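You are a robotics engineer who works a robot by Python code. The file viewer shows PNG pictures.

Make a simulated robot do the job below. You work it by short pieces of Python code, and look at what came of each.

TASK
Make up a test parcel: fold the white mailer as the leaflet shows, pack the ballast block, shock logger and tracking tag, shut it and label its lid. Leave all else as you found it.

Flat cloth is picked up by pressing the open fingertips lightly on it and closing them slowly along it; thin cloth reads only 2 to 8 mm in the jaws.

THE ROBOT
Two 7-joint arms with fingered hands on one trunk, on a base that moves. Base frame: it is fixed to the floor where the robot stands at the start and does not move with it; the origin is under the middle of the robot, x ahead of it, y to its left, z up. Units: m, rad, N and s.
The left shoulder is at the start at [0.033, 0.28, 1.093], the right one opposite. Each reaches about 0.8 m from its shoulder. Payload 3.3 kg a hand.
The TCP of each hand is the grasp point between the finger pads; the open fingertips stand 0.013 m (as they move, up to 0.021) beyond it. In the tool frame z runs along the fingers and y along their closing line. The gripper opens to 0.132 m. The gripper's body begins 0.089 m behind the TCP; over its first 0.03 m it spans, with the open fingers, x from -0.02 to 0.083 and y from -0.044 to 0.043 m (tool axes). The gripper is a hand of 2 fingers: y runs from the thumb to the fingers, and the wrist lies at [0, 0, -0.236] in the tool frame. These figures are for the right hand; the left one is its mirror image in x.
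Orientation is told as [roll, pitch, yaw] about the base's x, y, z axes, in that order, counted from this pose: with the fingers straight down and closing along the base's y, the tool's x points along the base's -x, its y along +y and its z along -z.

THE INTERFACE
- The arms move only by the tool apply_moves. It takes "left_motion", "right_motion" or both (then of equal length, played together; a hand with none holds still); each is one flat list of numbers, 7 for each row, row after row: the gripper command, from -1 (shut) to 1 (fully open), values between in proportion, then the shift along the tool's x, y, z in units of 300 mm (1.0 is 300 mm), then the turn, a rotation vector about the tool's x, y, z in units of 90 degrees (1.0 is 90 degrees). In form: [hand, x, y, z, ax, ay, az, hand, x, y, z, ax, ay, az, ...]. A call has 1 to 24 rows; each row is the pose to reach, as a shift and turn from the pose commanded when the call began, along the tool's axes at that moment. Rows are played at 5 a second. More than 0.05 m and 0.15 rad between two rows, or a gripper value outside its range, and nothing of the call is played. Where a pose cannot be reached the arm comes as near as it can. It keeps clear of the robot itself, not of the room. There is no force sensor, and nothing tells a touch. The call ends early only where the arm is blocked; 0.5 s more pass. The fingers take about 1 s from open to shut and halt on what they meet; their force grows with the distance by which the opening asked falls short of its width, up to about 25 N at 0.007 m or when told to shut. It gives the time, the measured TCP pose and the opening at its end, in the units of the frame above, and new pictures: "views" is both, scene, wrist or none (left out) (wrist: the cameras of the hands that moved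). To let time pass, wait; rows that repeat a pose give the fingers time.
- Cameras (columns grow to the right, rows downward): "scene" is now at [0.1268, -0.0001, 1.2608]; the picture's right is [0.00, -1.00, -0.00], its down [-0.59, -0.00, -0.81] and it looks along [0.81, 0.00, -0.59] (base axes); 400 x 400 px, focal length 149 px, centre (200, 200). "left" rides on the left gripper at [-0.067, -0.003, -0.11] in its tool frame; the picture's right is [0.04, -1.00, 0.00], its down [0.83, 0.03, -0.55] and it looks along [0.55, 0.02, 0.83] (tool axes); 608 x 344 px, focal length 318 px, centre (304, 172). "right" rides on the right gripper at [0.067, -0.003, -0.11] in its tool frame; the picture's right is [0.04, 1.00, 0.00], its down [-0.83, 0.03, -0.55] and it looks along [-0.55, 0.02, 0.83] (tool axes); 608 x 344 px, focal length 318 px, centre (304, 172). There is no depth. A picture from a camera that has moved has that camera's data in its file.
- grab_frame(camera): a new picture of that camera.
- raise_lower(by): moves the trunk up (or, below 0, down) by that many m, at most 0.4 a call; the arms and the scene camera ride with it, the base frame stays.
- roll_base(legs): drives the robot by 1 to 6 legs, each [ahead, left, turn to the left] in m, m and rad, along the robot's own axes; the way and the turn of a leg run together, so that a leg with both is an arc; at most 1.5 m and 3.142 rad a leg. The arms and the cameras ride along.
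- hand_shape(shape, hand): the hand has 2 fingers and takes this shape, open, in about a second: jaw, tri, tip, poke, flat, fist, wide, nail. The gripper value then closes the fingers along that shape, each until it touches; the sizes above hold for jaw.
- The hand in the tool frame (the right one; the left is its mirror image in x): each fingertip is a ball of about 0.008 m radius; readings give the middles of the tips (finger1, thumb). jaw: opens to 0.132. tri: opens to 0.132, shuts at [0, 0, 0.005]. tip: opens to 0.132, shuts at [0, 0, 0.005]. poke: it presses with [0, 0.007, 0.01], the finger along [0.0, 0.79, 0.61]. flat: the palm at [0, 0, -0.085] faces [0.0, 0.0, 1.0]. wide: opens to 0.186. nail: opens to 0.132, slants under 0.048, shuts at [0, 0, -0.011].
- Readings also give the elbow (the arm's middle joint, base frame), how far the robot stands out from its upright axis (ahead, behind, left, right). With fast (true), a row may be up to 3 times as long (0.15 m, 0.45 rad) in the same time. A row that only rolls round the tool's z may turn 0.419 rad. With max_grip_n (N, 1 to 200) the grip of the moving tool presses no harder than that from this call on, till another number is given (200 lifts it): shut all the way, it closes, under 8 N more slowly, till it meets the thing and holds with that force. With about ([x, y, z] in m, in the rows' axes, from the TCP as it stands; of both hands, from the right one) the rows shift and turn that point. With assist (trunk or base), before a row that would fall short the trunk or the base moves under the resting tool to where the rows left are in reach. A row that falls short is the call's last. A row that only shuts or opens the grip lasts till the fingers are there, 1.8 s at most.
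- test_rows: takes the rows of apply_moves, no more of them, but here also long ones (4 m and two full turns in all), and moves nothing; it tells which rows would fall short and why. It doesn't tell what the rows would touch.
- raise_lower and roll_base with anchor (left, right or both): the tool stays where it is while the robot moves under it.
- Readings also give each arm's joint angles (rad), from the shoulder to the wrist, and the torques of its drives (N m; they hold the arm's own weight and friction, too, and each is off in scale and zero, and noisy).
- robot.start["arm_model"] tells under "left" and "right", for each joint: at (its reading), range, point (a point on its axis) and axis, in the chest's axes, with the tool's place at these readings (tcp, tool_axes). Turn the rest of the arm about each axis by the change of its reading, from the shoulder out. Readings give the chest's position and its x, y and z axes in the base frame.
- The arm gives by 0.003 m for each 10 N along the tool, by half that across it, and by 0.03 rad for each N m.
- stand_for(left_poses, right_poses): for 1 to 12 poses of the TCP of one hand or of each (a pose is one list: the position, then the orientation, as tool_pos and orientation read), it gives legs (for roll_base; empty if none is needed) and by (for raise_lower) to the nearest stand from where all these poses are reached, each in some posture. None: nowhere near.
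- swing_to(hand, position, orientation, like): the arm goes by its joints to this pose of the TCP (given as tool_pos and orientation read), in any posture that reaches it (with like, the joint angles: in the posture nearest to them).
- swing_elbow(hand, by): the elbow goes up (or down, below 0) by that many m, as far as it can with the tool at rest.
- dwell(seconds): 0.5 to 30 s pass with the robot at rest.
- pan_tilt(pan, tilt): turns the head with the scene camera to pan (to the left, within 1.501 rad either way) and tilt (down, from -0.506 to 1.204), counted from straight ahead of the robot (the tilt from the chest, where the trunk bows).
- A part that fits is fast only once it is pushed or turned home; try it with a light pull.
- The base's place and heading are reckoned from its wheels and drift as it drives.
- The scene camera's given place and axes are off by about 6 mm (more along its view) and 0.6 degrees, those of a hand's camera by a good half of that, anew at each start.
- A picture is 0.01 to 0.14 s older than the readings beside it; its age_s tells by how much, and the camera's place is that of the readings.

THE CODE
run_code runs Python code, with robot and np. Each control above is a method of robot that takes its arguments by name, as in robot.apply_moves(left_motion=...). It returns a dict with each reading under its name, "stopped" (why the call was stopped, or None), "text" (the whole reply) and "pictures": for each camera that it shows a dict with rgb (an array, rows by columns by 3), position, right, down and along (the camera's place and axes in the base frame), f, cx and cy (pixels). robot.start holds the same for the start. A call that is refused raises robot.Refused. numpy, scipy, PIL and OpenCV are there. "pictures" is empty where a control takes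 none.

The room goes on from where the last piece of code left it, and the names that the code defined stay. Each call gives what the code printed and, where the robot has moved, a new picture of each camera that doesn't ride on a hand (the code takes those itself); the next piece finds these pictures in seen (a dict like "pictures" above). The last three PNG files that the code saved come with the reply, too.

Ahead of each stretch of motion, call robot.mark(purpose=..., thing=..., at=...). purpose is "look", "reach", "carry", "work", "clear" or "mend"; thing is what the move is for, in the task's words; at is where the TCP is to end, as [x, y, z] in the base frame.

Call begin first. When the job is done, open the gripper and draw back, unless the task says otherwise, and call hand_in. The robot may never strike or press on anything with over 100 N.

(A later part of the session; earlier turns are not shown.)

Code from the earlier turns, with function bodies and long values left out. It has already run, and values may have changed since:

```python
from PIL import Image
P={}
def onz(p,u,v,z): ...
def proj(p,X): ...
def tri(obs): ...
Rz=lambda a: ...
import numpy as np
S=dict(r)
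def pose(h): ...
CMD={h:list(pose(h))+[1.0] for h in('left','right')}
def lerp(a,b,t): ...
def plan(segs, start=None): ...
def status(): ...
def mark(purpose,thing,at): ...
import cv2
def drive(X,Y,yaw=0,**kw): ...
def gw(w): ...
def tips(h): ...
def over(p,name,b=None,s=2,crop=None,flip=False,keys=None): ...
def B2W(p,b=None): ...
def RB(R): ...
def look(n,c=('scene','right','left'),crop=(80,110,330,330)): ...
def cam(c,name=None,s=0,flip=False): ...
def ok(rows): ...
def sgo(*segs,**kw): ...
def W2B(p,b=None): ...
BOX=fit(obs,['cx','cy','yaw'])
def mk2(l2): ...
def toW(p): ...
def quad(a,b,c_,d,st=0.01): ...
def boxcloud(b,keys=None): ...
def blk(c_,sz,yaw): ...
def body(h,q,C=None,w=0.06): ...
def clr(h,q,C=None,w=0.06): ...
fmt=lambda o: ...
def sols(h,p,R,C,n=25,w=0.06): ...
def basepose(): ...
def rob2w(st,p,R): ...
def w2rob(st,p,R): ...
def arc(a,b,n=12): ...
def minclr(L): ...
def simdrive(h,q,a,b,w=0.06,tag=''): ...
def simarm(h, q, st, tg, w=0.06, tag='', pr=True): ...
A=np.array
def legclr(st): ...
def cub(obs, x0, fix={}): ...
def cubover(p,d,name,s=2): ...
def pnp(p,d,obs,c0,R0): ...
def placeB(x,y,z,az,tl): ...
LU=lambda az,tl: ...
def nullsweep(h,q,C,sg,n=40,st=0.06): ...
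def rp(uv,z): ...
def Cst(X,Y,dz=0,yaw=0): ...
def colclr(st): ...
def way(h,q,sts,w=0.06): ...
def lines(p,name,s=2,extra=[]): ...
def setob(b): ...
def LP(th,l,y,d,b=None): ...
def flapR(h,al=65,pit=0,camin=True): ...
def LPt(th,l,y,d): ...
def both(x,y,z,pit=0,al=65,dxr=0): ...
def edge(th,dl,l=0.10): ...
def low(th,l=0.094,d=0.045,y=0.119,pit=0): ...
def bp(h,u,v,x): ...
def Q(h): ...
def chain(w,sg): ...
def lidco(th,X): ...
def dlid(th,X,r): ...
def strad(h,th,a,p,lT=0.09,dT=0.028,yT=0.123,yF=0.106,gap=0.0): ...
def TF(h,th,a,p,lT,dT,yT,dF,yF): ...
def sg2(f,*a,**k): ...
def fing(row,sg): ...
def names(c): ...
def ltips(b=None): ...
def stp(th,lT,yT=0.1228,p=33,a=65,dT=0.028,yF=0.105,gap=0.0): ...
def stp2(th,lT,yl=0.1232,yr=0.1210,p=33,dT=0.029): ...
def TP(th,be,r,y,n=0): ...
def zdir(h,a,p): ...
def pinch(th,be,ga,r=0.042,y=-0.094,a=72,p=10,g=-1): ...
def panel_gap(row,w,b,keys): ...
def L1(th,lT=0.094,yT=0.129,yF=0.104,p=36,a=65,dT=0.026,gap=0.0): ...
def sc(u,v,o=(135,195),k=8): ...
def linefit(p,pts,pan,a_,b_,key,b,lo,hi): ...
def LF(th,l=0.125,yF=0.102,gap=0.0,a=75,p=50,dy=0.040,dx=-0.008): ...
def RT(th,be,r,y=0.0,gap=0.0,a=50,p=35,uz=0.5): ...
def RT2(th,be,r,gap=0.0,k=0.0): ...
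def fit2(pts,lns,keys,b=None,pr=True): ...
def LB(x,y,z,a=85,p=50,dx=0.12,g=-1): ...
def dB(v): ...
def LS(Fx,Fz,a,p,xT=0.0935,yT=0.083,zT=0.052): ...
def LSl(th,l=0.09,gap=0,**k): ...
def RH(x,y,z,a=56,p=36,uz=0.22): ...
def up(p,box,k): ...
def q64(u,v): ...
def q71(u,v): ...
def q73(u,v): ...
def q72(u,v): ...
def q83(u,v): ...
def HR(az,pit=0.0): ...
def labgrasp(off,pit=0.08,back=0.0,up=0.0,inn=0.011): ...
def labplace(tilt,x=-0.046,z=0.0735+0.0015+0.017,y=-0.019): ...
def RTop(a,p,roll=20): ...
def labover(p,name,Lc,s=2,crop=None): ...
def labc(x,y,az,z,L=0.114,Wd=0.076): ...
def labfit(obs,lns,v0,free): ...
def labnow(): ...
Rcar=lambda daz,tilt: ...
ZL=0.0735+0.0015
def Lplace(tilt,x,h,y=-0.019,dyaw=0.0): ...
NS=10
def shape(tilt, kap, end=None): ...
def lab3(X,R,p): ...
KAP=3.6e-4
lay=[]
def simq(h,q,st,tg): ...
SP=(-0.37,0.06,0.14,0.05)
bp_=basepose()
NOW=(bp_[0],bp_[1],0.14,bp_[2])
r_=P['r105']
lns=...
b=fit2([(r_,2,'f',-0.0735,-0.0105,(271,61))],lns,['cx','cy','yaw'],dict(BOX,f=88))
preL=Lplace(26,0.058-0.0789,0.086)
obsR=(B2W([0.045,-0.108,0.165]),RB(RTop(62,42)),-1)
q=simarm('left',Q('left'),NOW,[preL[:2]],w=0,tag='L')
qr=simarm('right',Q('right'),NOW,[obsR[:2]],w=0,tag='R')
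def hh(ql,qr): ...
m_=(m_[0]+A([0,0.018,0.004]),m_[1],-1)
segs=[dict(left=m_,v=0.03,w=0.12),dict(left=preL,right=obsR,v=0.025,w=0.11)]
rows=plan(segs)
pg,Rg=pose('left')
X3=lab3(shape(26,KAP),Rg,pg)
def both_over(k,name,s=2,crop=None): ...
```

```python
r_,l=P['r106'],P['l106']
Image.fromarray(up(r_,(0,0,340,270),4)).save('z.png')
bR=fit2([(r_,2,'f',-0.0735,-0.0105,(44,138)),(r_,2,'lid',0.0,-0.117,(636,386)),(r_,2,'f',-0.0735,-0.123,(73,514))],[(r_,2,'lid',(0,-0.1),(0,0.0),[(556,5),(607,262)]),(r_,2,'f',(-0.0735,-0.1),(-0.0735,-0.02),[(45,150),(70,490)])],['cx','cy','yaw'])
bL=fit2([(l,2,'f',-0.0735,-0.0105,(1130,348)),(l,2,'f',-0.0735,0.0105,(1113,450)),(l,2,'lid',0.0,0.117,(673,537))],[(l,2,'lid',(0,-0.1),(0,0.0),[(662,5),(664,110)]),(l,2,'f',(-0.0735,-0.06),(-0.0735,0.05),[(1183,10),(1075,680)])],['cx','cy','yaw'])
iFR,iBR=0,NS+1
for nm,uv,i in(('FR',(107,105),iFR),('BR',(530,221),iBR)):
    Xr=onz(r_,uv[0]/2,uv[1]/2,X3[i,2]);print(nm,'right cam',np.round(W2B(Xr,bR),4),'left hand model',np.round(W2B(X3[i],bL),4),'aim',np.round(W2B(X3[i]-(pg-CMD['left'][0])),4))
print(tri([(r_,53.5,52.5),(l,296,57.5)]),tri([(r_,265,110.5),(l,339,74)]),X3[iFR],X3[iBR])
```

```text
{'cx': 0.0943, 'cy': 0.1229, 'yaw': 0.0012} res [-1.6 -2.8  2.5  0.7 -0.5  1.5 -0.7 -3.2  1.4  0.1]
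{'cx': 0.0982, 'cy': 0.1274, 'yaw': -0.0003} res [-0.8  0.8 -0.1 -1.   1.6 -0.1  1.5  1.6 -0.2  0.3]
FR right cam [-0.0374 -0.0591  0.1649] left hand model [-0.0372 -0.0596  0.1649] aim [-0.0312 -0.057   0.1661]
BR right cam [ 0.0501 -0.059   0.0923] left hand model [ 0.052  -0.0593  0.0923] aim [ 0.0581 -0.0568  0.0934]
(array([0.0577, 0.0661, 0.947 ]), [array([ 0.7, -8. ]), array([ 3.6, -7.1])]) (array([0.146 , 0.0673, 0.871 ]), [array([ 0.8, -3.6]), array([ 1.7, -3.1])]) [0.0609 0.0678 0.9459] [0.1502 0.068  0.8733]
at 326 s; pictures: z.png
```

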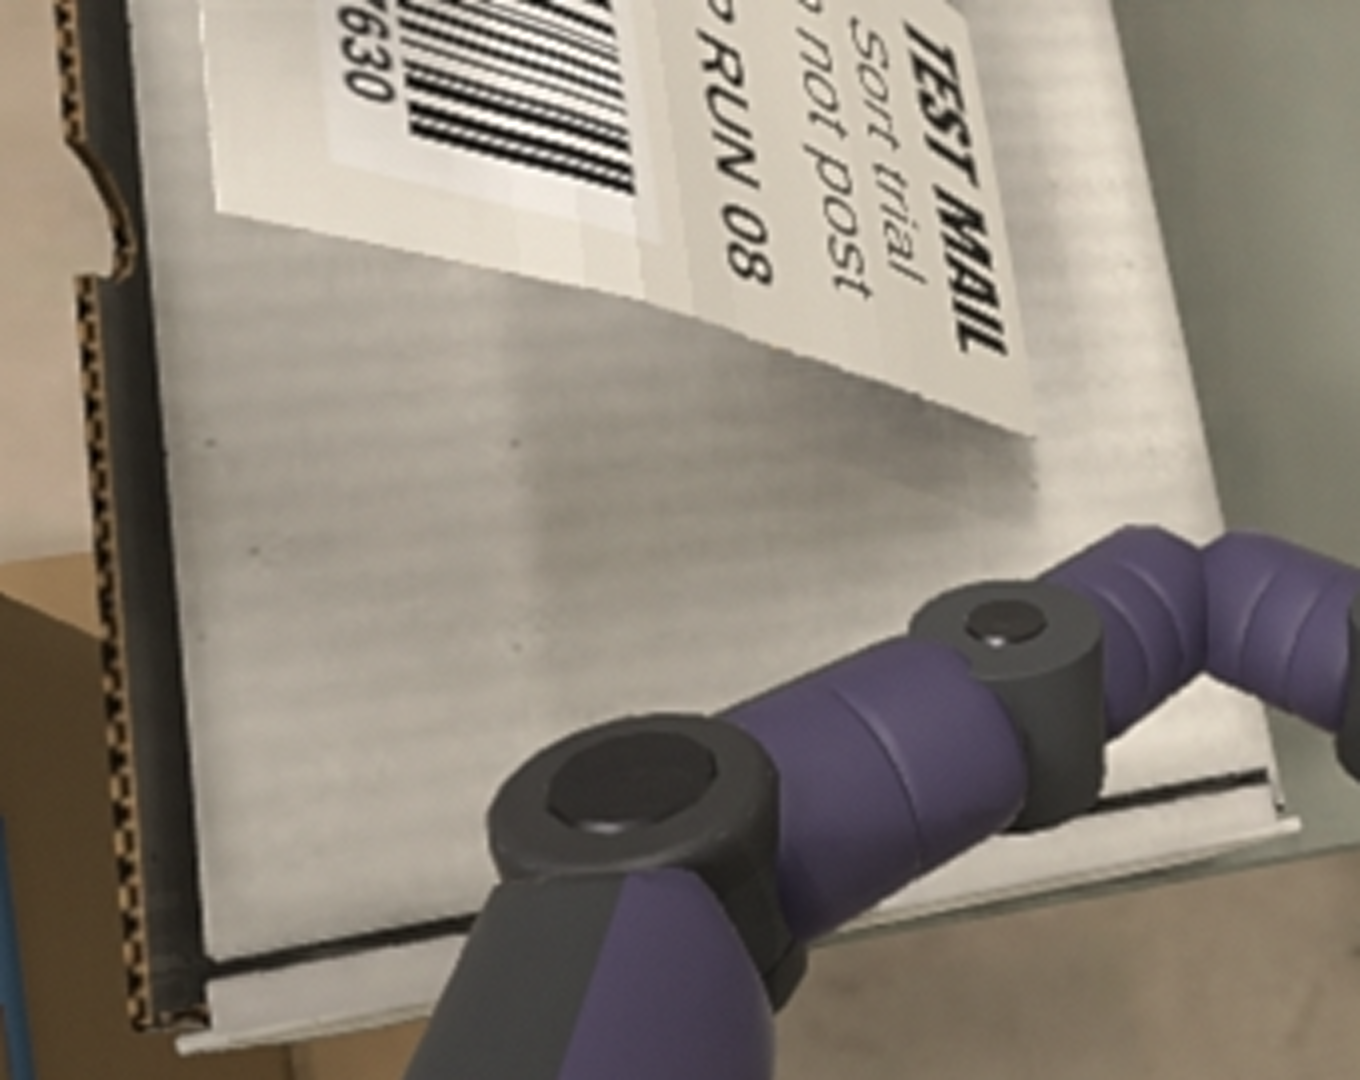

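```python
CX,CY=0.0048,0.003
def LP_(t,x,h): return Lplace(t,x+CX,h,-0.019+CY)
BOX.update(bR);BOX.update(cx=0.0941,cy=0.1237,yaw=0.0004)
def RPp(x,y,z,a=62,p=42):
    R=RTop(a,p);return (B2W(A([x,y,z])+0.008*R[:,1]-0.005*R[:,2],bR),RB(R),-1)
hov=RPp(0.036,-0.022,0.103)
segs=[dict(left=LP_(26,lay[0][1]+0.001,0.072))]+[dict(left=LP_(*x)) for x in lay[1:3]]+[dict(left=LP_(*lay[3]),right=RPp(0.04,-0.06,0.135),n=2),dict(left=LP_(*lay[4]),right=hov,n=2)]
q=simarm('left',Q('left'),NOW,[s_['left'][:2] for s_ in segs],w=0,tag='L');qr=simarm('right',Q('right'),NOW,[hov[:2]],w=0,tag='R');print(hh(q,qr))
mark('carry','label',segs[-1]['left'][0])
sgo(*segs);status()
pg,Rg=pose('left');X3=lab3(shape(32,KAP,0.023),Rg,pg)
for c in('right','left','scene'): cam(c,c[0]+'107',0)
both_over('r107','right.png');both_over('l107','left.png');both_over('s107','scene.png',8,(140,180,250,270))
```

```text
L rows 5 err 0.000 mar 0.50 box 0.008 leaf 0.467 disp 0.584 wall 0.691 table 0.136 q [ 0.53  0.39 -1.46  1.96  0.67 -1.03  0.67] elb [-0.22  0.43  0.99]
R rows 3 err 0.000 mar 0.76 box 0.022 leaf 0.490 disp 0.523 wall 0.612 table 0.149 q [ 1.21  0.36 -1.56  1.44 -0.53 -0.23  2.56] elb [-0.06 -0.28  1.13]
0.029
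left p [0.0499 0.1112 0.8809] err [-2.6  2.4  1. ] aerr 0.004 w 0.0002 q [0.531, 0.389, -1.464, 1.965, 0.684, -1.026, 0.665] tq [7.23, -0.3, 4.2, 5.61, 0.1, 0.53, 0.11]
right p [0.1372 0.0959 0.89  ] err [1.1 0.2 0.6] aerr 0.004 w 0.0002 q [1.215, 0.36, -1.569, 1.44, -0.518, -0.232, 2.552] tq [10.35, -1.22, 5.22, 1.36, 0.92, 0.0, 0.03]
at 328 s; pictures: scene, right.png, left.png, scene.png
```

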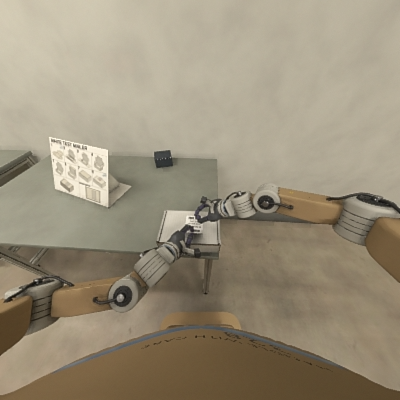

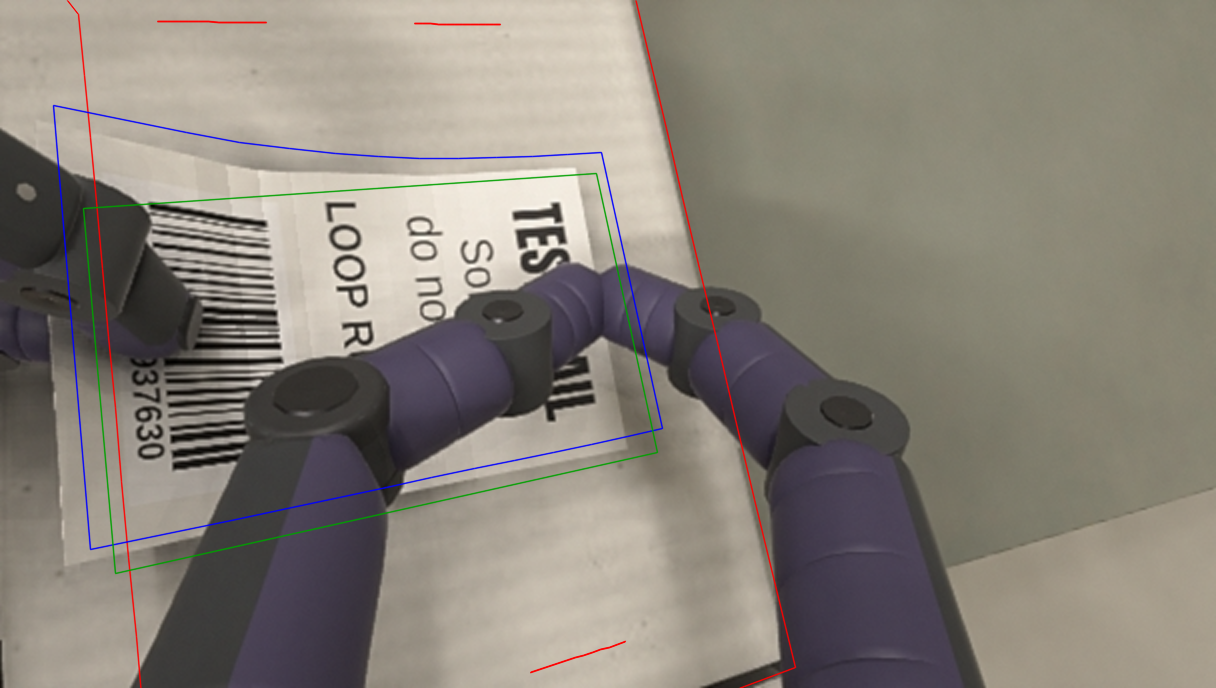

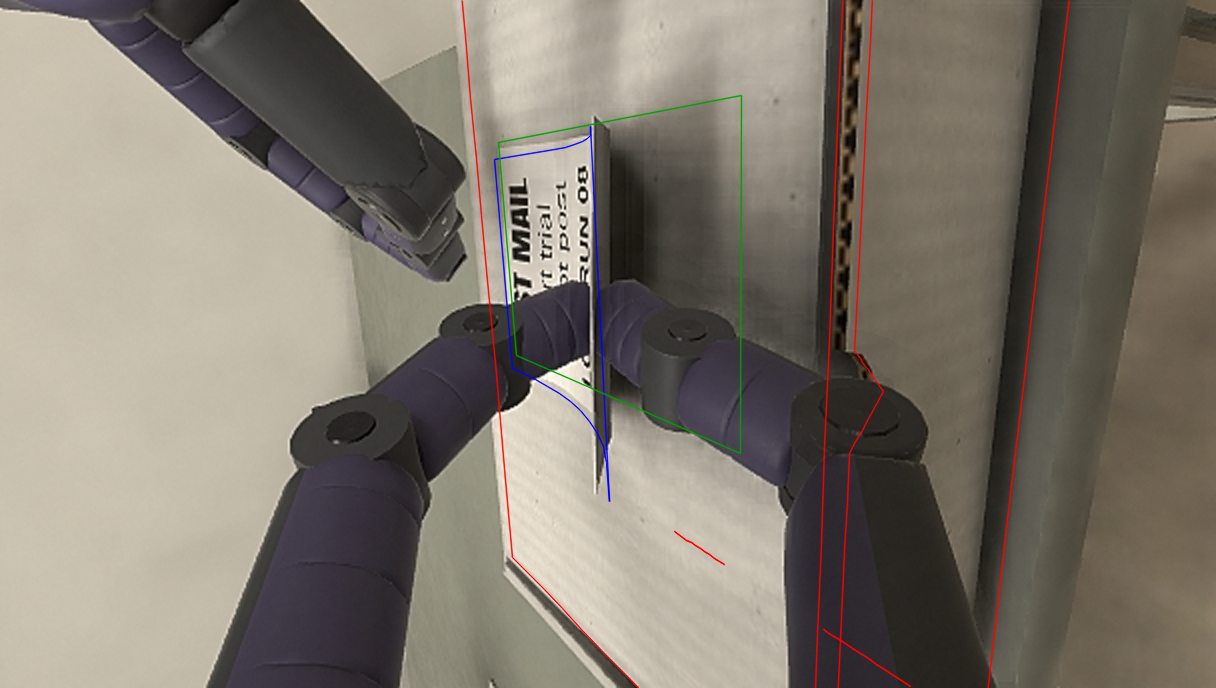

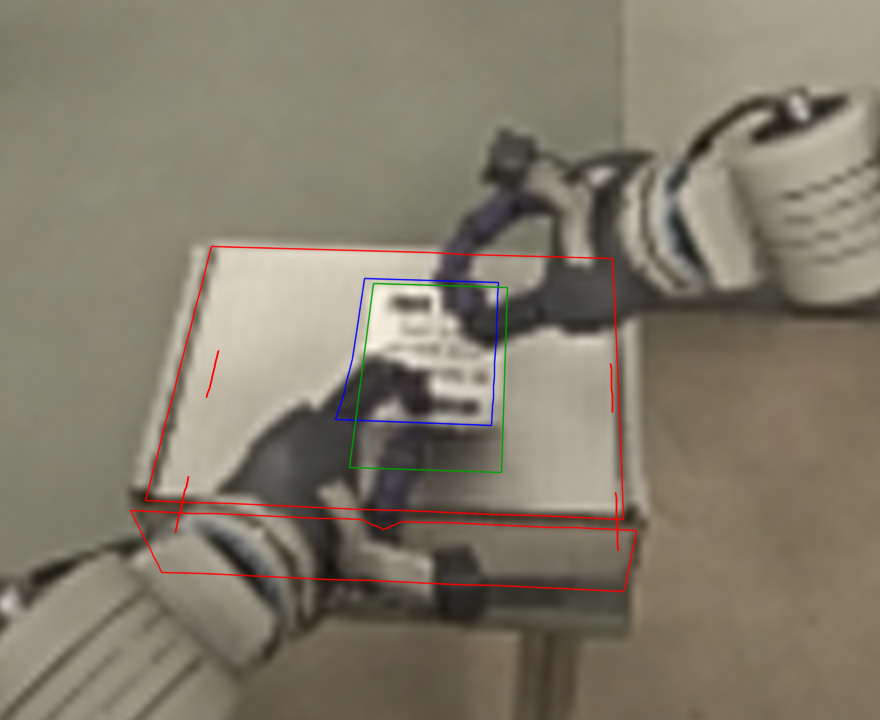

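```python
r_,l=P['r107'],P['l107']
bR=fit2([(r_,2,'lid',0.0,-0.117,(781,664))],[(r_,2,'lid',(0,-0.1),(0,0.0),[(633,3),(690,255),(745,490)]),(r_,2,'lid',(0.0,-0.1175),(0.05,-0.1175),[(705,686)])],['cx','cy'],bR)
z_=BOX['z']+ZL
for uv in((577,168),(627,450),(262,171)): print(np.round(W2B(onz(r_,uv[0]/2,uv[1]/2,z_),bR),4))
bL=fit2([(l,2,'f',-0.0735,-0.0105,(848,351)),(l,2,'lid',0.0,0.117,(507,558))],[(l,2,'lid',(0,-0.1),(0,0.0),[(458,48),(480,280)]),(l,2,'f',(-0.0735,-0.06),(-0.0735,0.05),[(854,10),(843,340)])],['cx','cy','yaw'])
for uv in((501,146),(588,136)): print('L',np.round(W2B(onz(l,uv[0]/2,uv[1]/2,z_),bL),4))
Image.fromarray(up(l,(220,40,340,200),7)).save('z.png')
```

```text
{'cx': 0.0917, 'cy': 0.1265} res [ 1.8 -2.5  2.1  0.7  0.2  2. ]
[0.0552 0.0181 0.075 ]
[ 0.0525 -0.0577  0.075 ]
[-0.0205  0.0225  0.075 ]
{'cx': 0.0966, 'cy': 0.1251, 'yaw': 0.0059} res [-2.8 -0.4  2.2  0.4  2.5  2.5  1.1 -0.1]
L [ 0.0533 -0.0574  0.075 ]
L [-0.0032 -0.0556  0.075 ]
at 328 s; pictures: z.png
```

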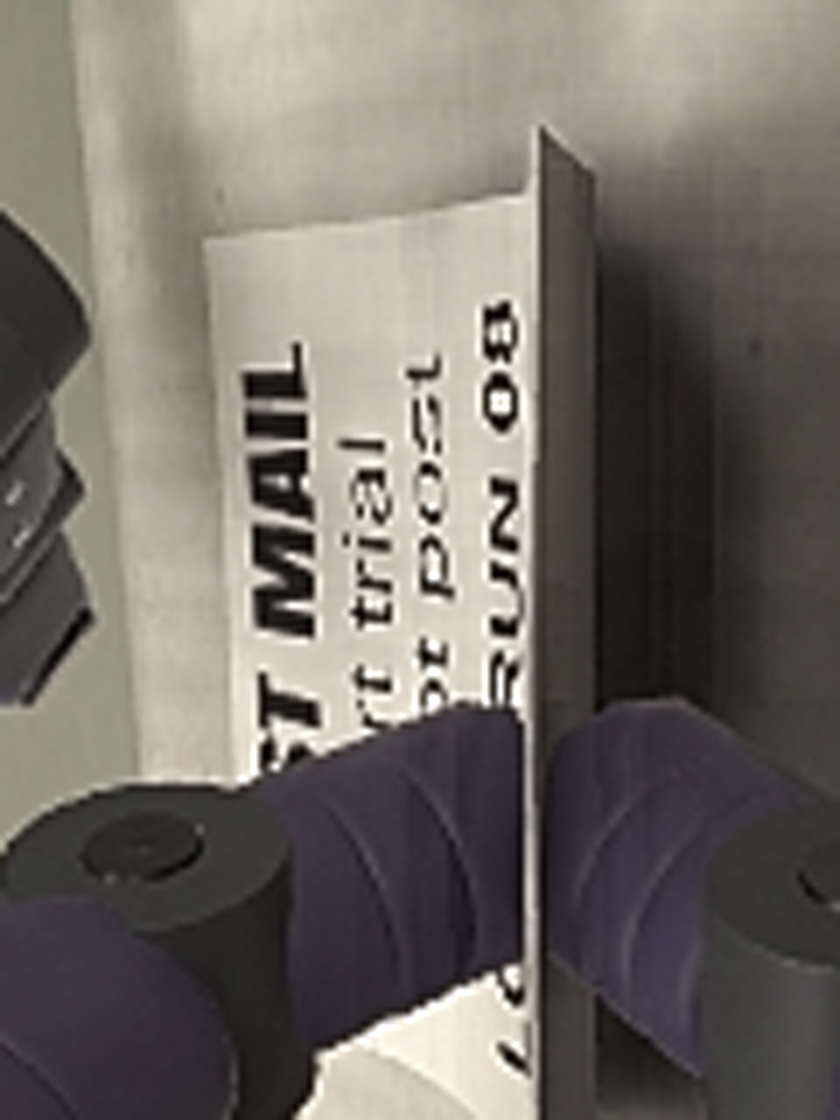

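```python
BOX.update(cx=bR['cx']+0.001,cy=bR['cy']-0.001,yaw=bR['yaw']);bR=dict(BOX)
pL,RL_,_=CMD['left'];pL2=pL+A([0.003,0,0])
mark('work','label',RPp(0.034,-0.019,0.0805)[0])
sgo(dict(left=(pL2,RL_,-1),right=RPp(0.034,-0.019,0.092)),dict(right=RPp(0.034,-0.019,0.0803),n=2))
status();print(np.round([W2B(t) for t in tips('right')],4))
cam('right','r108',0)
o1=(pL2+0.0055*RL_[:,1],RL_,gw(0.013));o2=(o1[0]+A([-0.030,0.009,0.007]),RL_,gw(0.015))
o3=(o2[0]+A([-0.02,0.075,0.05]),Rz(-0.15)@RL_,gw(0.04))
mark('clear','label',o3[0])
sgo(dict(left=o1),dict(left=o2,n=2))
cam('left','l108',0)
sgo(dict(left=o3))
status()
for c in('right','left','scene'): cam(c,c[0]+'109',0)
X3=X3*0+[0,0,-5]
both_over('r109','right.png');both_over('l108','left.png');both_over('s109','scene.png',8,(140,180,250,270))
```

```text
left p [0.0529 0.1098 0.8807] err [-2.5  1.   0.8] aerr 0.004 w 0.0002 q [0.531, 0.391, -1.452, 1.96, 0.658, -1.023, 0.682] tq [7.15, -0.6, 4.22, 5.04, 0.11, 0.61, 0.07]
right p [0.134  0.1015 0.8697] err [1.5 0.2 3. ] aerr 0.005 w 0.0002 q [1.168, 0.332, -1.581, 1.391, -0.471, -0.232, 2.503] tq [9.44, -1.21, 4.02, 0.84, 0.51, -0.1, 0.04]
[[ 0.0488 -0.0221  0.0874]
 [ 0.039  -0.0208  0.0855]]
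left p [0.0068 0.1956 0.9458] err [-1.7  2.9  4.4] aerr 0.009 w 0.0459 q [0.74, 0.908, -1.477, 2.398, 0.147, -0.977, 1.203] tq [7.52, 3.22, 4.59, 4.54, 0.7, 0.38, 0.06]
right p [0.1339 0.1014 0.8692] err [1.5 0.1 2.5] aerr 0.004 w 0.0002 q [1.168, 0.333, -1.58, 1.391, -0.473, -0.232, 2.505] tq [9.58, -1.98, 3.83, 0.6, 0.44, 0.04, 0.05]
at 331 s; pictures: scene, right.png, left.png, scene.png
```

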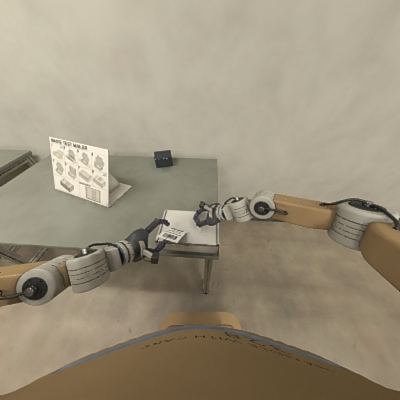

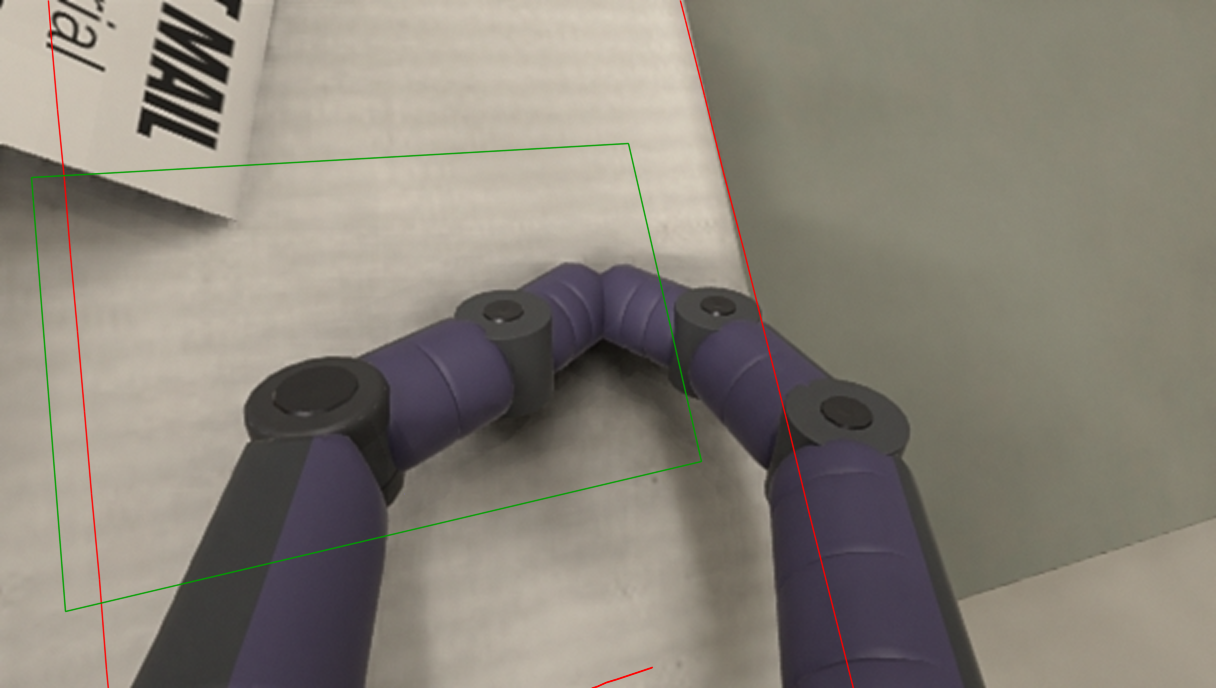

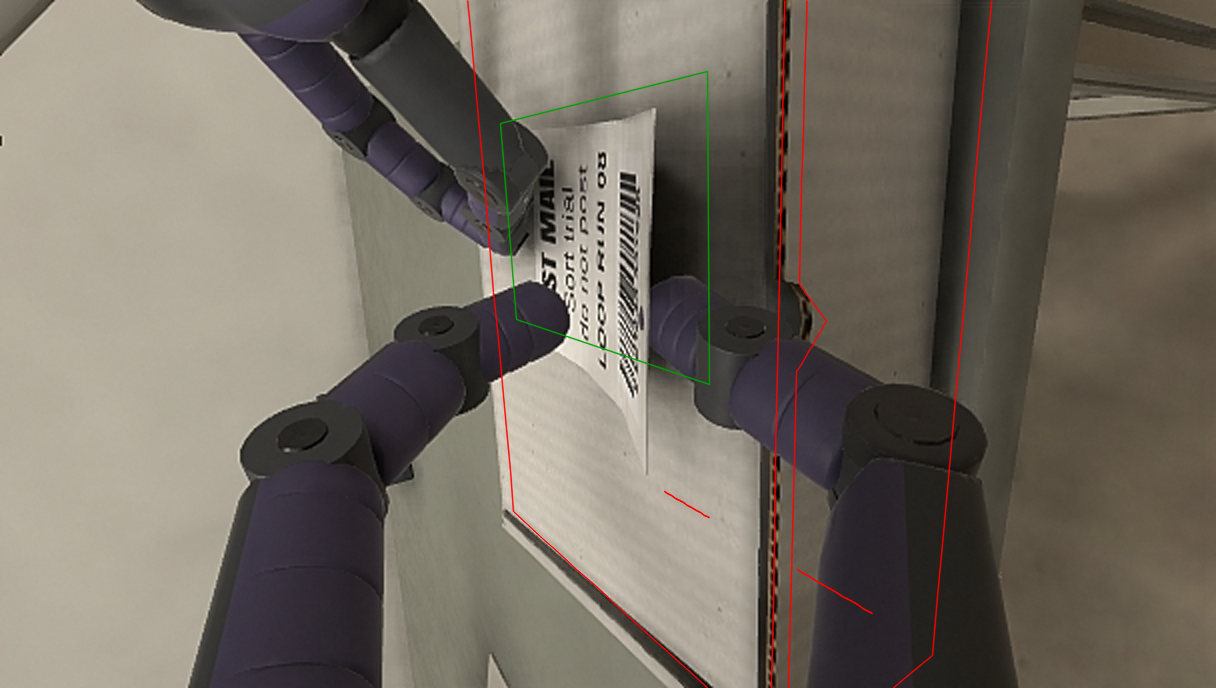

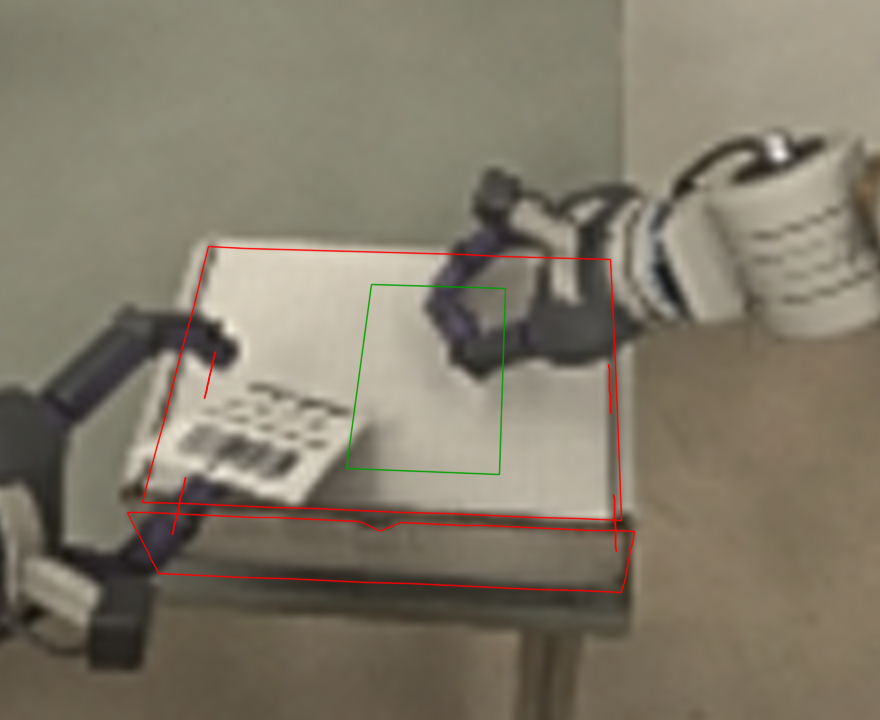

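```python
Image.fromarray(cv2.resize(P['l109']['rgb'],None,fx=2,fy=2,interpolation=cv2.INTER_CUBIC)).save('left.png')
Image.fromarray(cv2.resize(P['r108']['rgb'],None,fx=2,fy=2,interpolation=cv2.INTER_CUBIC)).save('right.png')
Image.fromarray(np.hstack([up(P['l108'],(220,50,340,160),6),up(P['r109'],(240,120,360,230),6)])).save('z.png')
print(np.round([W2B(t) for t in tips('right')],4),np.round([W2B(t) for t in tips('left')],4),S['right_fingertips'])
```

```text
[[ 0.0488 -0.0222  0.0869]
 [ 0.0392 -0.0215  0.0844]] [[-0.0666  0.0655  0.1855]
 [-0.1003  0.0703  0.1336]] [[0.0004, 0.0063, 0.0048], [-0.0008, -0.0035, 0.0035]]
at 331 s; pictures: left.png, right.png, z.png
```

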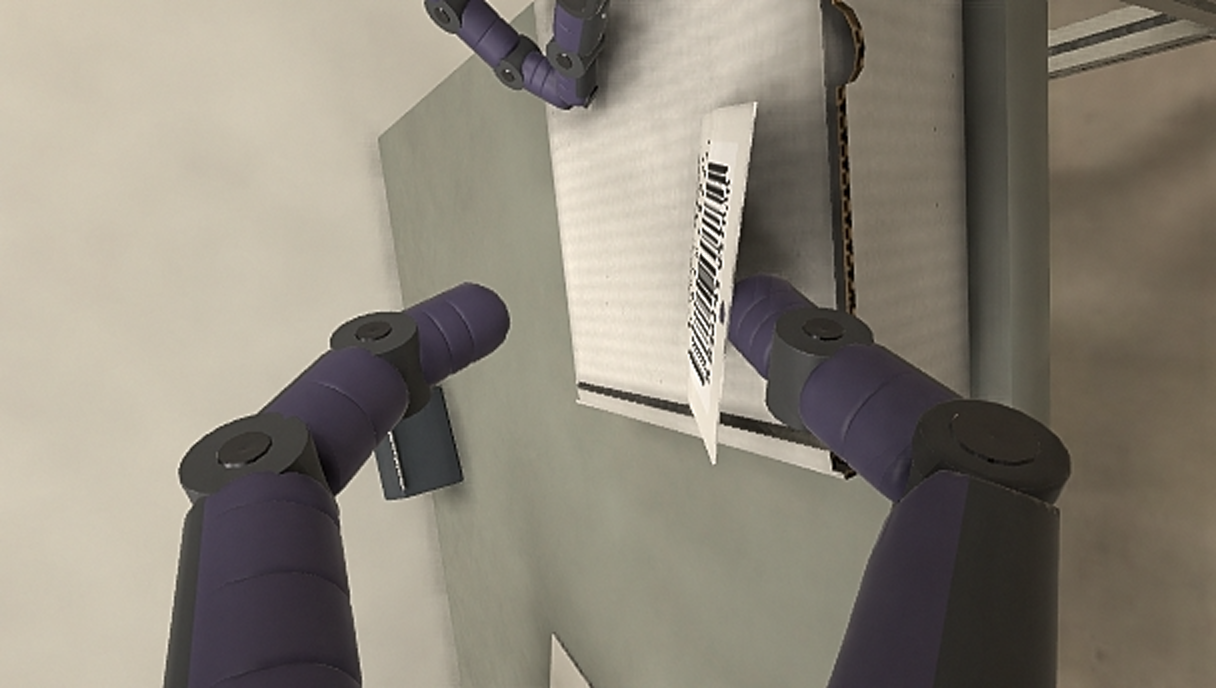

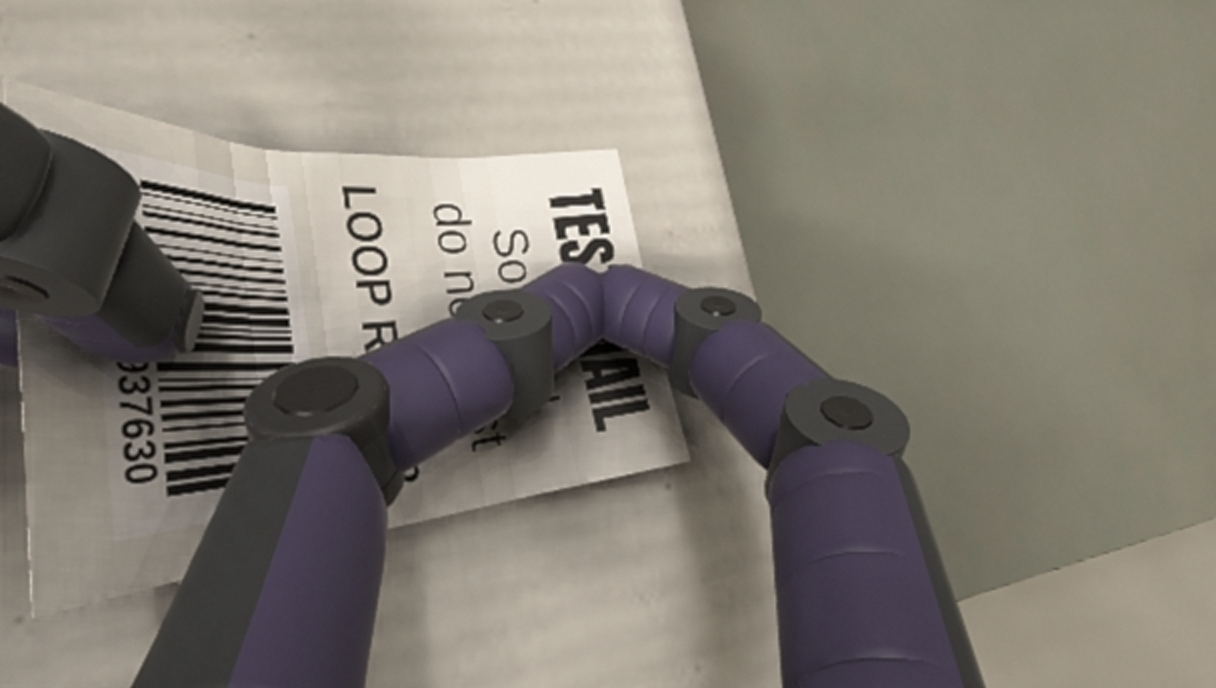

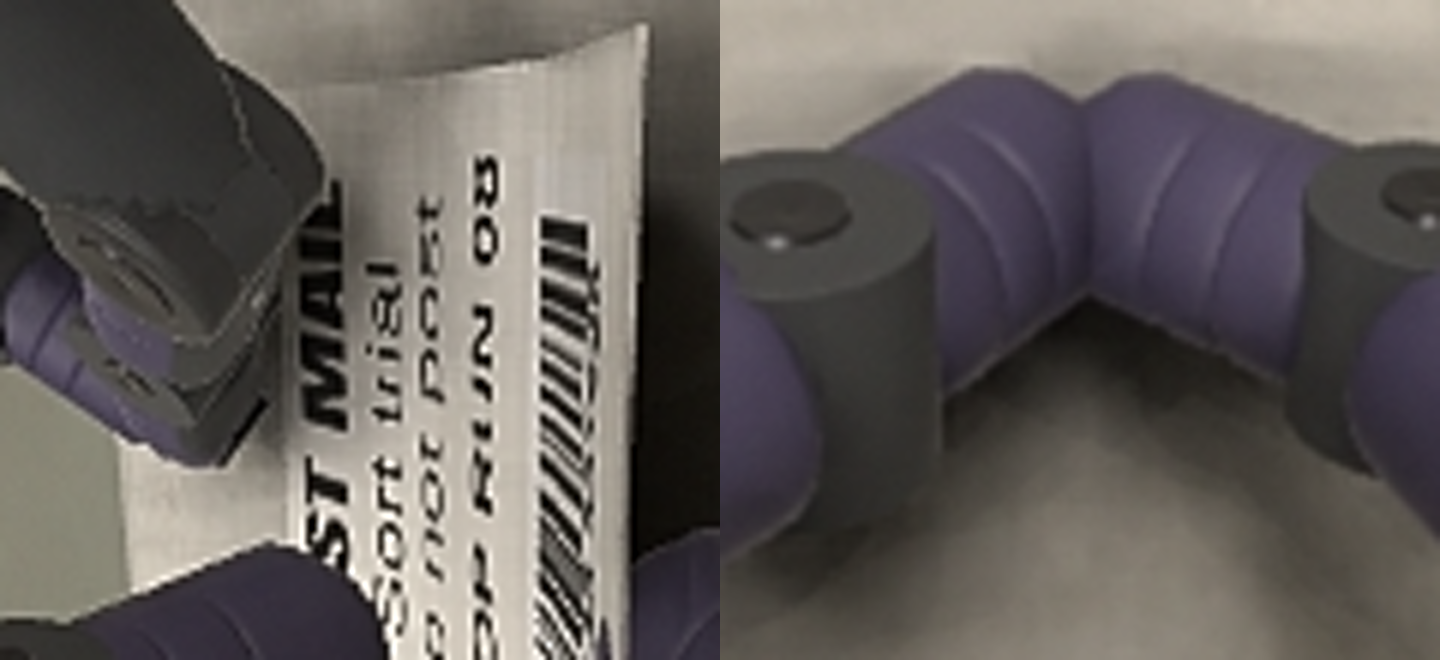

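```python
pL,RL_,_=CMD['left'];pR,RR,_=CMD['right']
preL=LP_(26,lay[0][1],0.086)
u1=(pL+A([0.0,-0.005,0.022]),RL_,gw(0.018));u2=(pL+A([0.02,-0.03,0.030]),lerp([pL,RL_,0],list(preL),0.5)[1],-1)
segs=[dict(left=u1,right=(pR+A([0.002,-0.008,0.025]),RR,-1),n=2),dict(left=u2,right=obsR,n=3),dict(left=preL,v=0.025)]
print(W2B(u2[0]),W2B(preL[0]))
q=simarm('left',Q('left'),NOW,[s_['left'][:2] for s_ in segs],w=0,tag='L')
mark('mend','label',preL[0])
sgo(*segs);status()
pg,Rg=pose('left');X3=lab3(shape(26,KAP),Rg,pg)
for c in('right','left','scene'): cam(c,c[0]+'110',0)
both_over('r110','right.png');both_over('l110','left.png')
```

```text
[-0.0641  0.0373  0.1904] [-0.022  -0.0149  0.1614]
L rows 4 err 0.000 mar 0.07 box 0.064 leaf 0.464 disp 0.587 wall 0.693 table 0.177 q [ 0.62  0.37 -1.48  2.06  0.87 -1.08  0.47] elb [-0.2   0.43  1.  ]
left p [0.0673 0.1119 0.943 ] err [-3.5  1.4  0.6] aerr 0.004 w 0.0114 q [0.579, 0.361, -1.442, 2.066, 0.859, -1.077, 0.433] tq [8.4, -0.28, 4.2, 5.13, 0.2, 0.65, 0.05]
right p [0.1387 0.0158 0.9469] err [-0.4  0.2  0.9] aerr 0.004 w 0.0002 q [1.306, 0.625, -1.491, 1.665, -0.651, -0.154, 2.606] tq [10.1, -0.77, 5.28, 0.3, 0.92, 0.08, 0.04]
at 333 s; pictures: scene, right.png, left.png
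```

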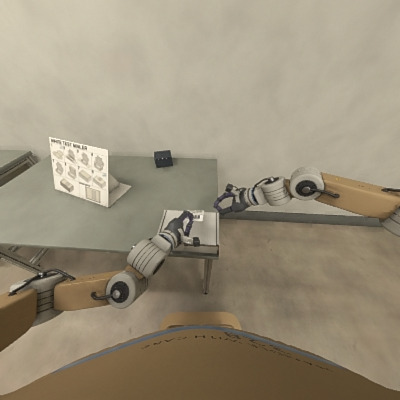

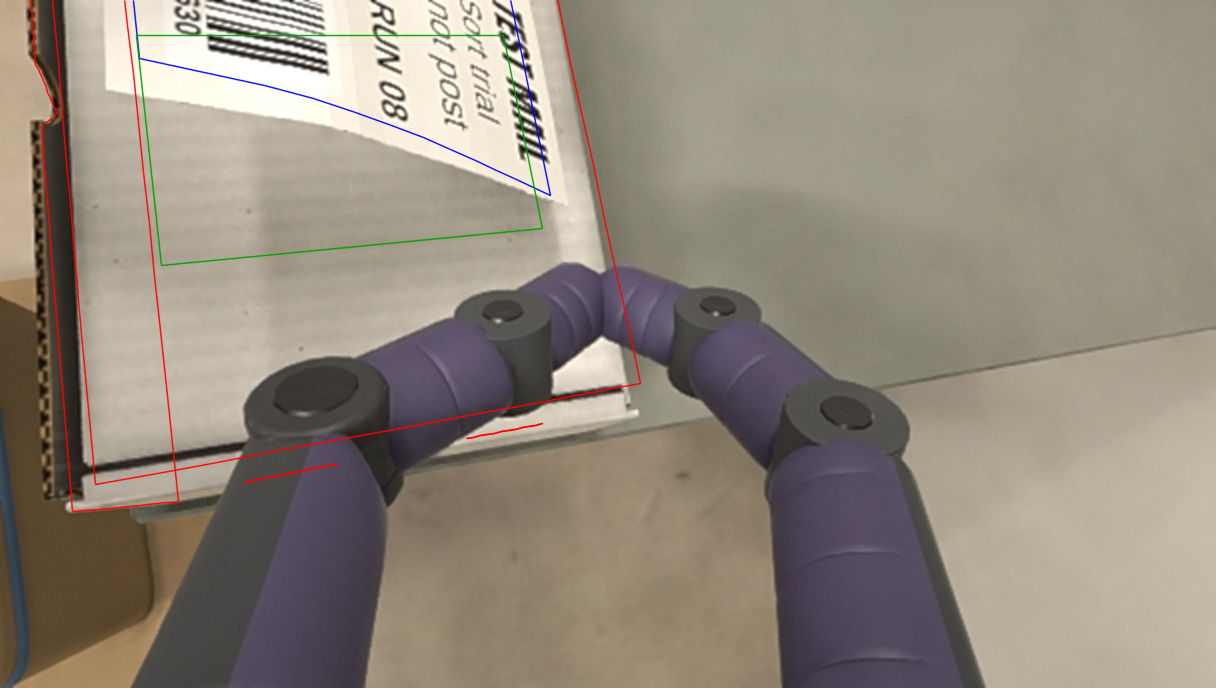

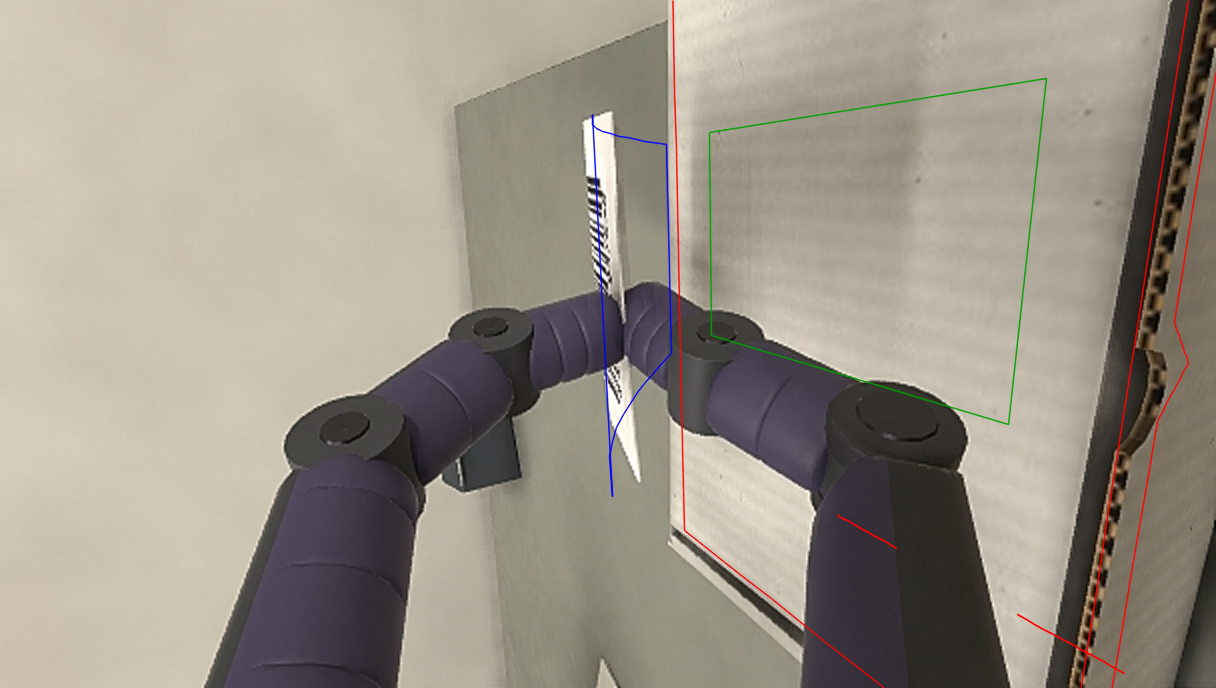

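```python
def fl(k,notch,corner,hinge,front):
    l=P[k];pts=[(l,2,'f',-0.0735,-0.0105,notch),(l,2,'lid',0.0,0.117,corner)]
    return fit2(pts,[(l,2,'lid',(0,-0.1),(0,0.0),hinge),(l,2,'f',(-0.0735,-0.06),(-0.0735,0.05),front)],['cx','cy','yaw'])
_=fl('l106',(1130,348),(673,537),[(662,5),(664,110)],[(1183,10),(1075,680)])
_=fl('l107',(848,351),(507,558),[(458,48),(480,280)],[(854,10),(843,340)])
_=fl('l108',(786,281),(505,511),[(484,290),(497,460)],[(787,10),(773,680)])
_=fl('l109',(836,3),(579,383),[(548,120),(572,330)],[(842,95),(851,300)])
bL=fl('l110',(1152,350),(672,527),[(668,22),(668,250)],[(1207,10),(1078,680)])
r_=P['r110']
bR=fit2([(r_,2,'f',-0.0735,-0.0105,(36,121)),(r_,2,'lid',0.0,-0.117,(623,389)),(r_,2,'f',-0.0735,-0.123,(48,497))],[(r_,2,'lid',(0,-0.1),(0,0.0),[(556,5),(603,262)]),(r_,2,'f',(-0.0735,-0.1),(-0.0735,-0.02),[(37,150),(47,480)])],['cx','cy','yaw'])
Image.fromarray(np.hstack([up(P['l110'],(270,40,370,260),5),up(P['r110'],(40,0,310,220),5)])).save('z.png')
print(S['left_fingertips'],S['left_width'])
```

```text
{'cx': 0.0982, 'cy': 0.1271, 'yaw': -0.0} res [-0.8  0.   1.6 -0.4  1.5  1.6 -0.4  0.3]
{'cx': 0.0966, 'cy': 0.1251, 'yaw': 0.0059} res [-2.8 -0.4  2.2  0.4  2.5  2.5  1.1 -0.1]
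{'cx': 0.0976, 'cy': 0.126, 'yaw': -0.0013} res [-2.2  0.5  2.1 -1.4  2.7  3.9  0.3 -0. ]
{'cx': 0.0972, 'cy': 0.1276, 'yaw': -0.0308} res [-0.   0.2  0.8 -0.4  1.1  1.2 -0.7 -0.1]
{'cx': 0.0969, 'cy': 0.1298, 'yaw': -0.0262} res [-3.8 -0.8  2.   0.2  1.7  2.7  1.4  1.1]
{'cx': 0.0915, 'cy': 0.1268, 'yaw': -0.0321} res [-1.1 -2.9  2.6  0.4 -0.2  1.7 -1.  -0.9  1.   0.1]
[[0.0, 0.0015, -0.0008], [0.0, -0.0099, 0.002]] 0.0114
at 333 s; pictures: z.png
```

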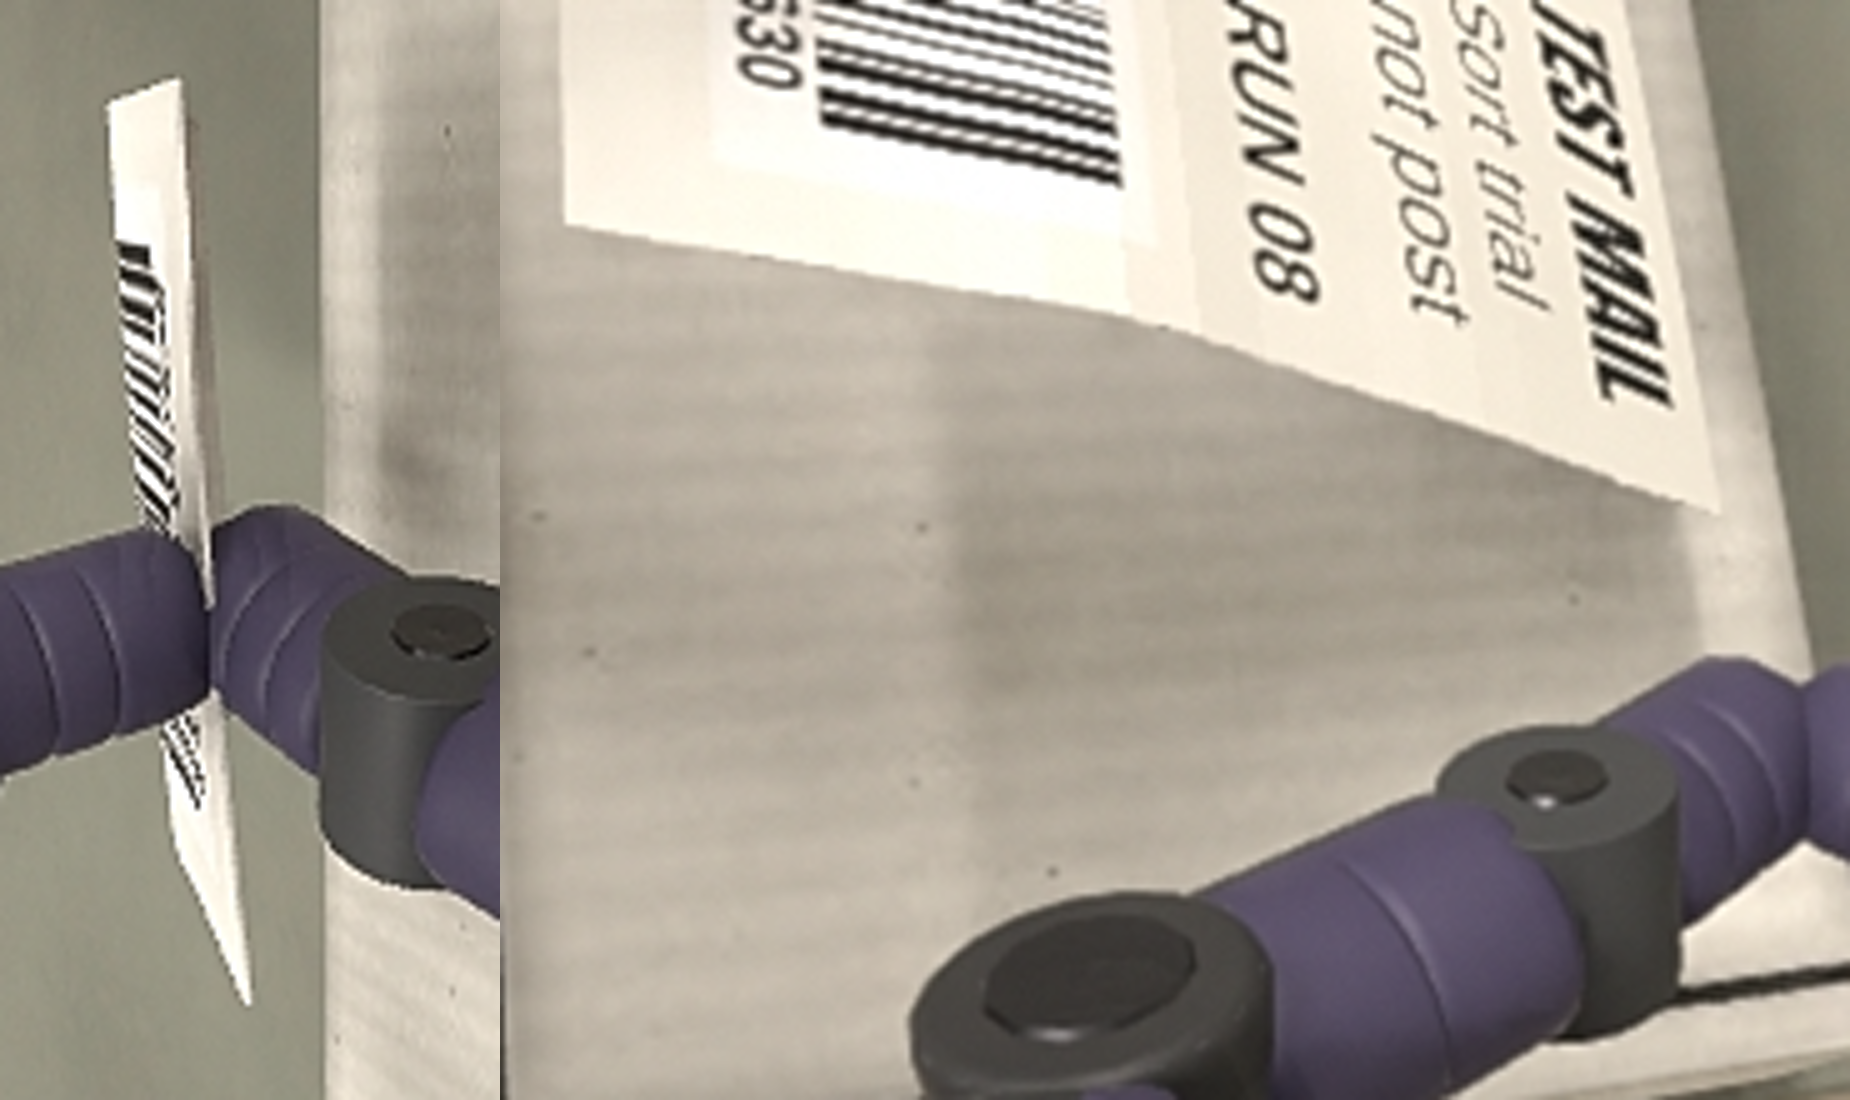

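```python
Image.fromarray(np.vstack([np.hstack([up(P[k],(150,200,230,265),8) for k in ks_]) for ks_ in(('s106','s107'),('s109','s110'))])).save('z.png')
a_=np.float32(P['s106']['rgb']).mean(2)
def shift(k,box):
    t=a_[box[1]:box[3],box[0]:box[2]];b_=np.float32(P[k]['rgb']).mean(2)[box[1]-3:box[3]+3,box[0]-3:box[2]+3]
    t=cv2.resize(t,None,fx=10,fy=10,interpolation=cv2.INTER_CUBIC);b_=cv2.resize(b_,None,fx=10,fy=10,interpolation=cv2.INTER_CUBIC)
    m=cv2.matchTemplate(b_,t,cv2.TM_SQDIFF);y,x=np.unravel_index(m.argmin(),m.shape);return (x-30)/10,(y-30)/10
for k in('s105','s107','s109','s110'): print(k,'front right',shift(k,(213,240,224,250)),'back left',shift(k,(160,207,170,214)))
print(np.round(r_['position'],4),P['r108']['position'],P['r109']['position'])
Image.fromarray(np.hstack([up(P['r108'],(300,0,500,344),3),up(P['r109'],(300,0,500,344),3)])).save('y.png')
```

```text
s105 front right (np.float64(-0.1), np.float64(0.3)) back left (np.float64(0.0), np.float64(0.3))
s107 front right (np.float64(0.0), np.float64(0.2)) back left (np.float64(0.0), np.float64(0.0))
s109 front right (np.float64(-1.2), np.float64(1.1)) back left (np.float64(0.0), np.float64(-0.3))
s110 front right (np.float64(-1.4), np.float64(1.2)) back left (np.float64(-0.1), np.float64(-0.5))
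[ 0.0953 -0.0086  1.0651] [0.0907 0.0769 0.9872] [0.0907 0.0771 0.9868]
at 333 s; pictures: z.png, y.png
```

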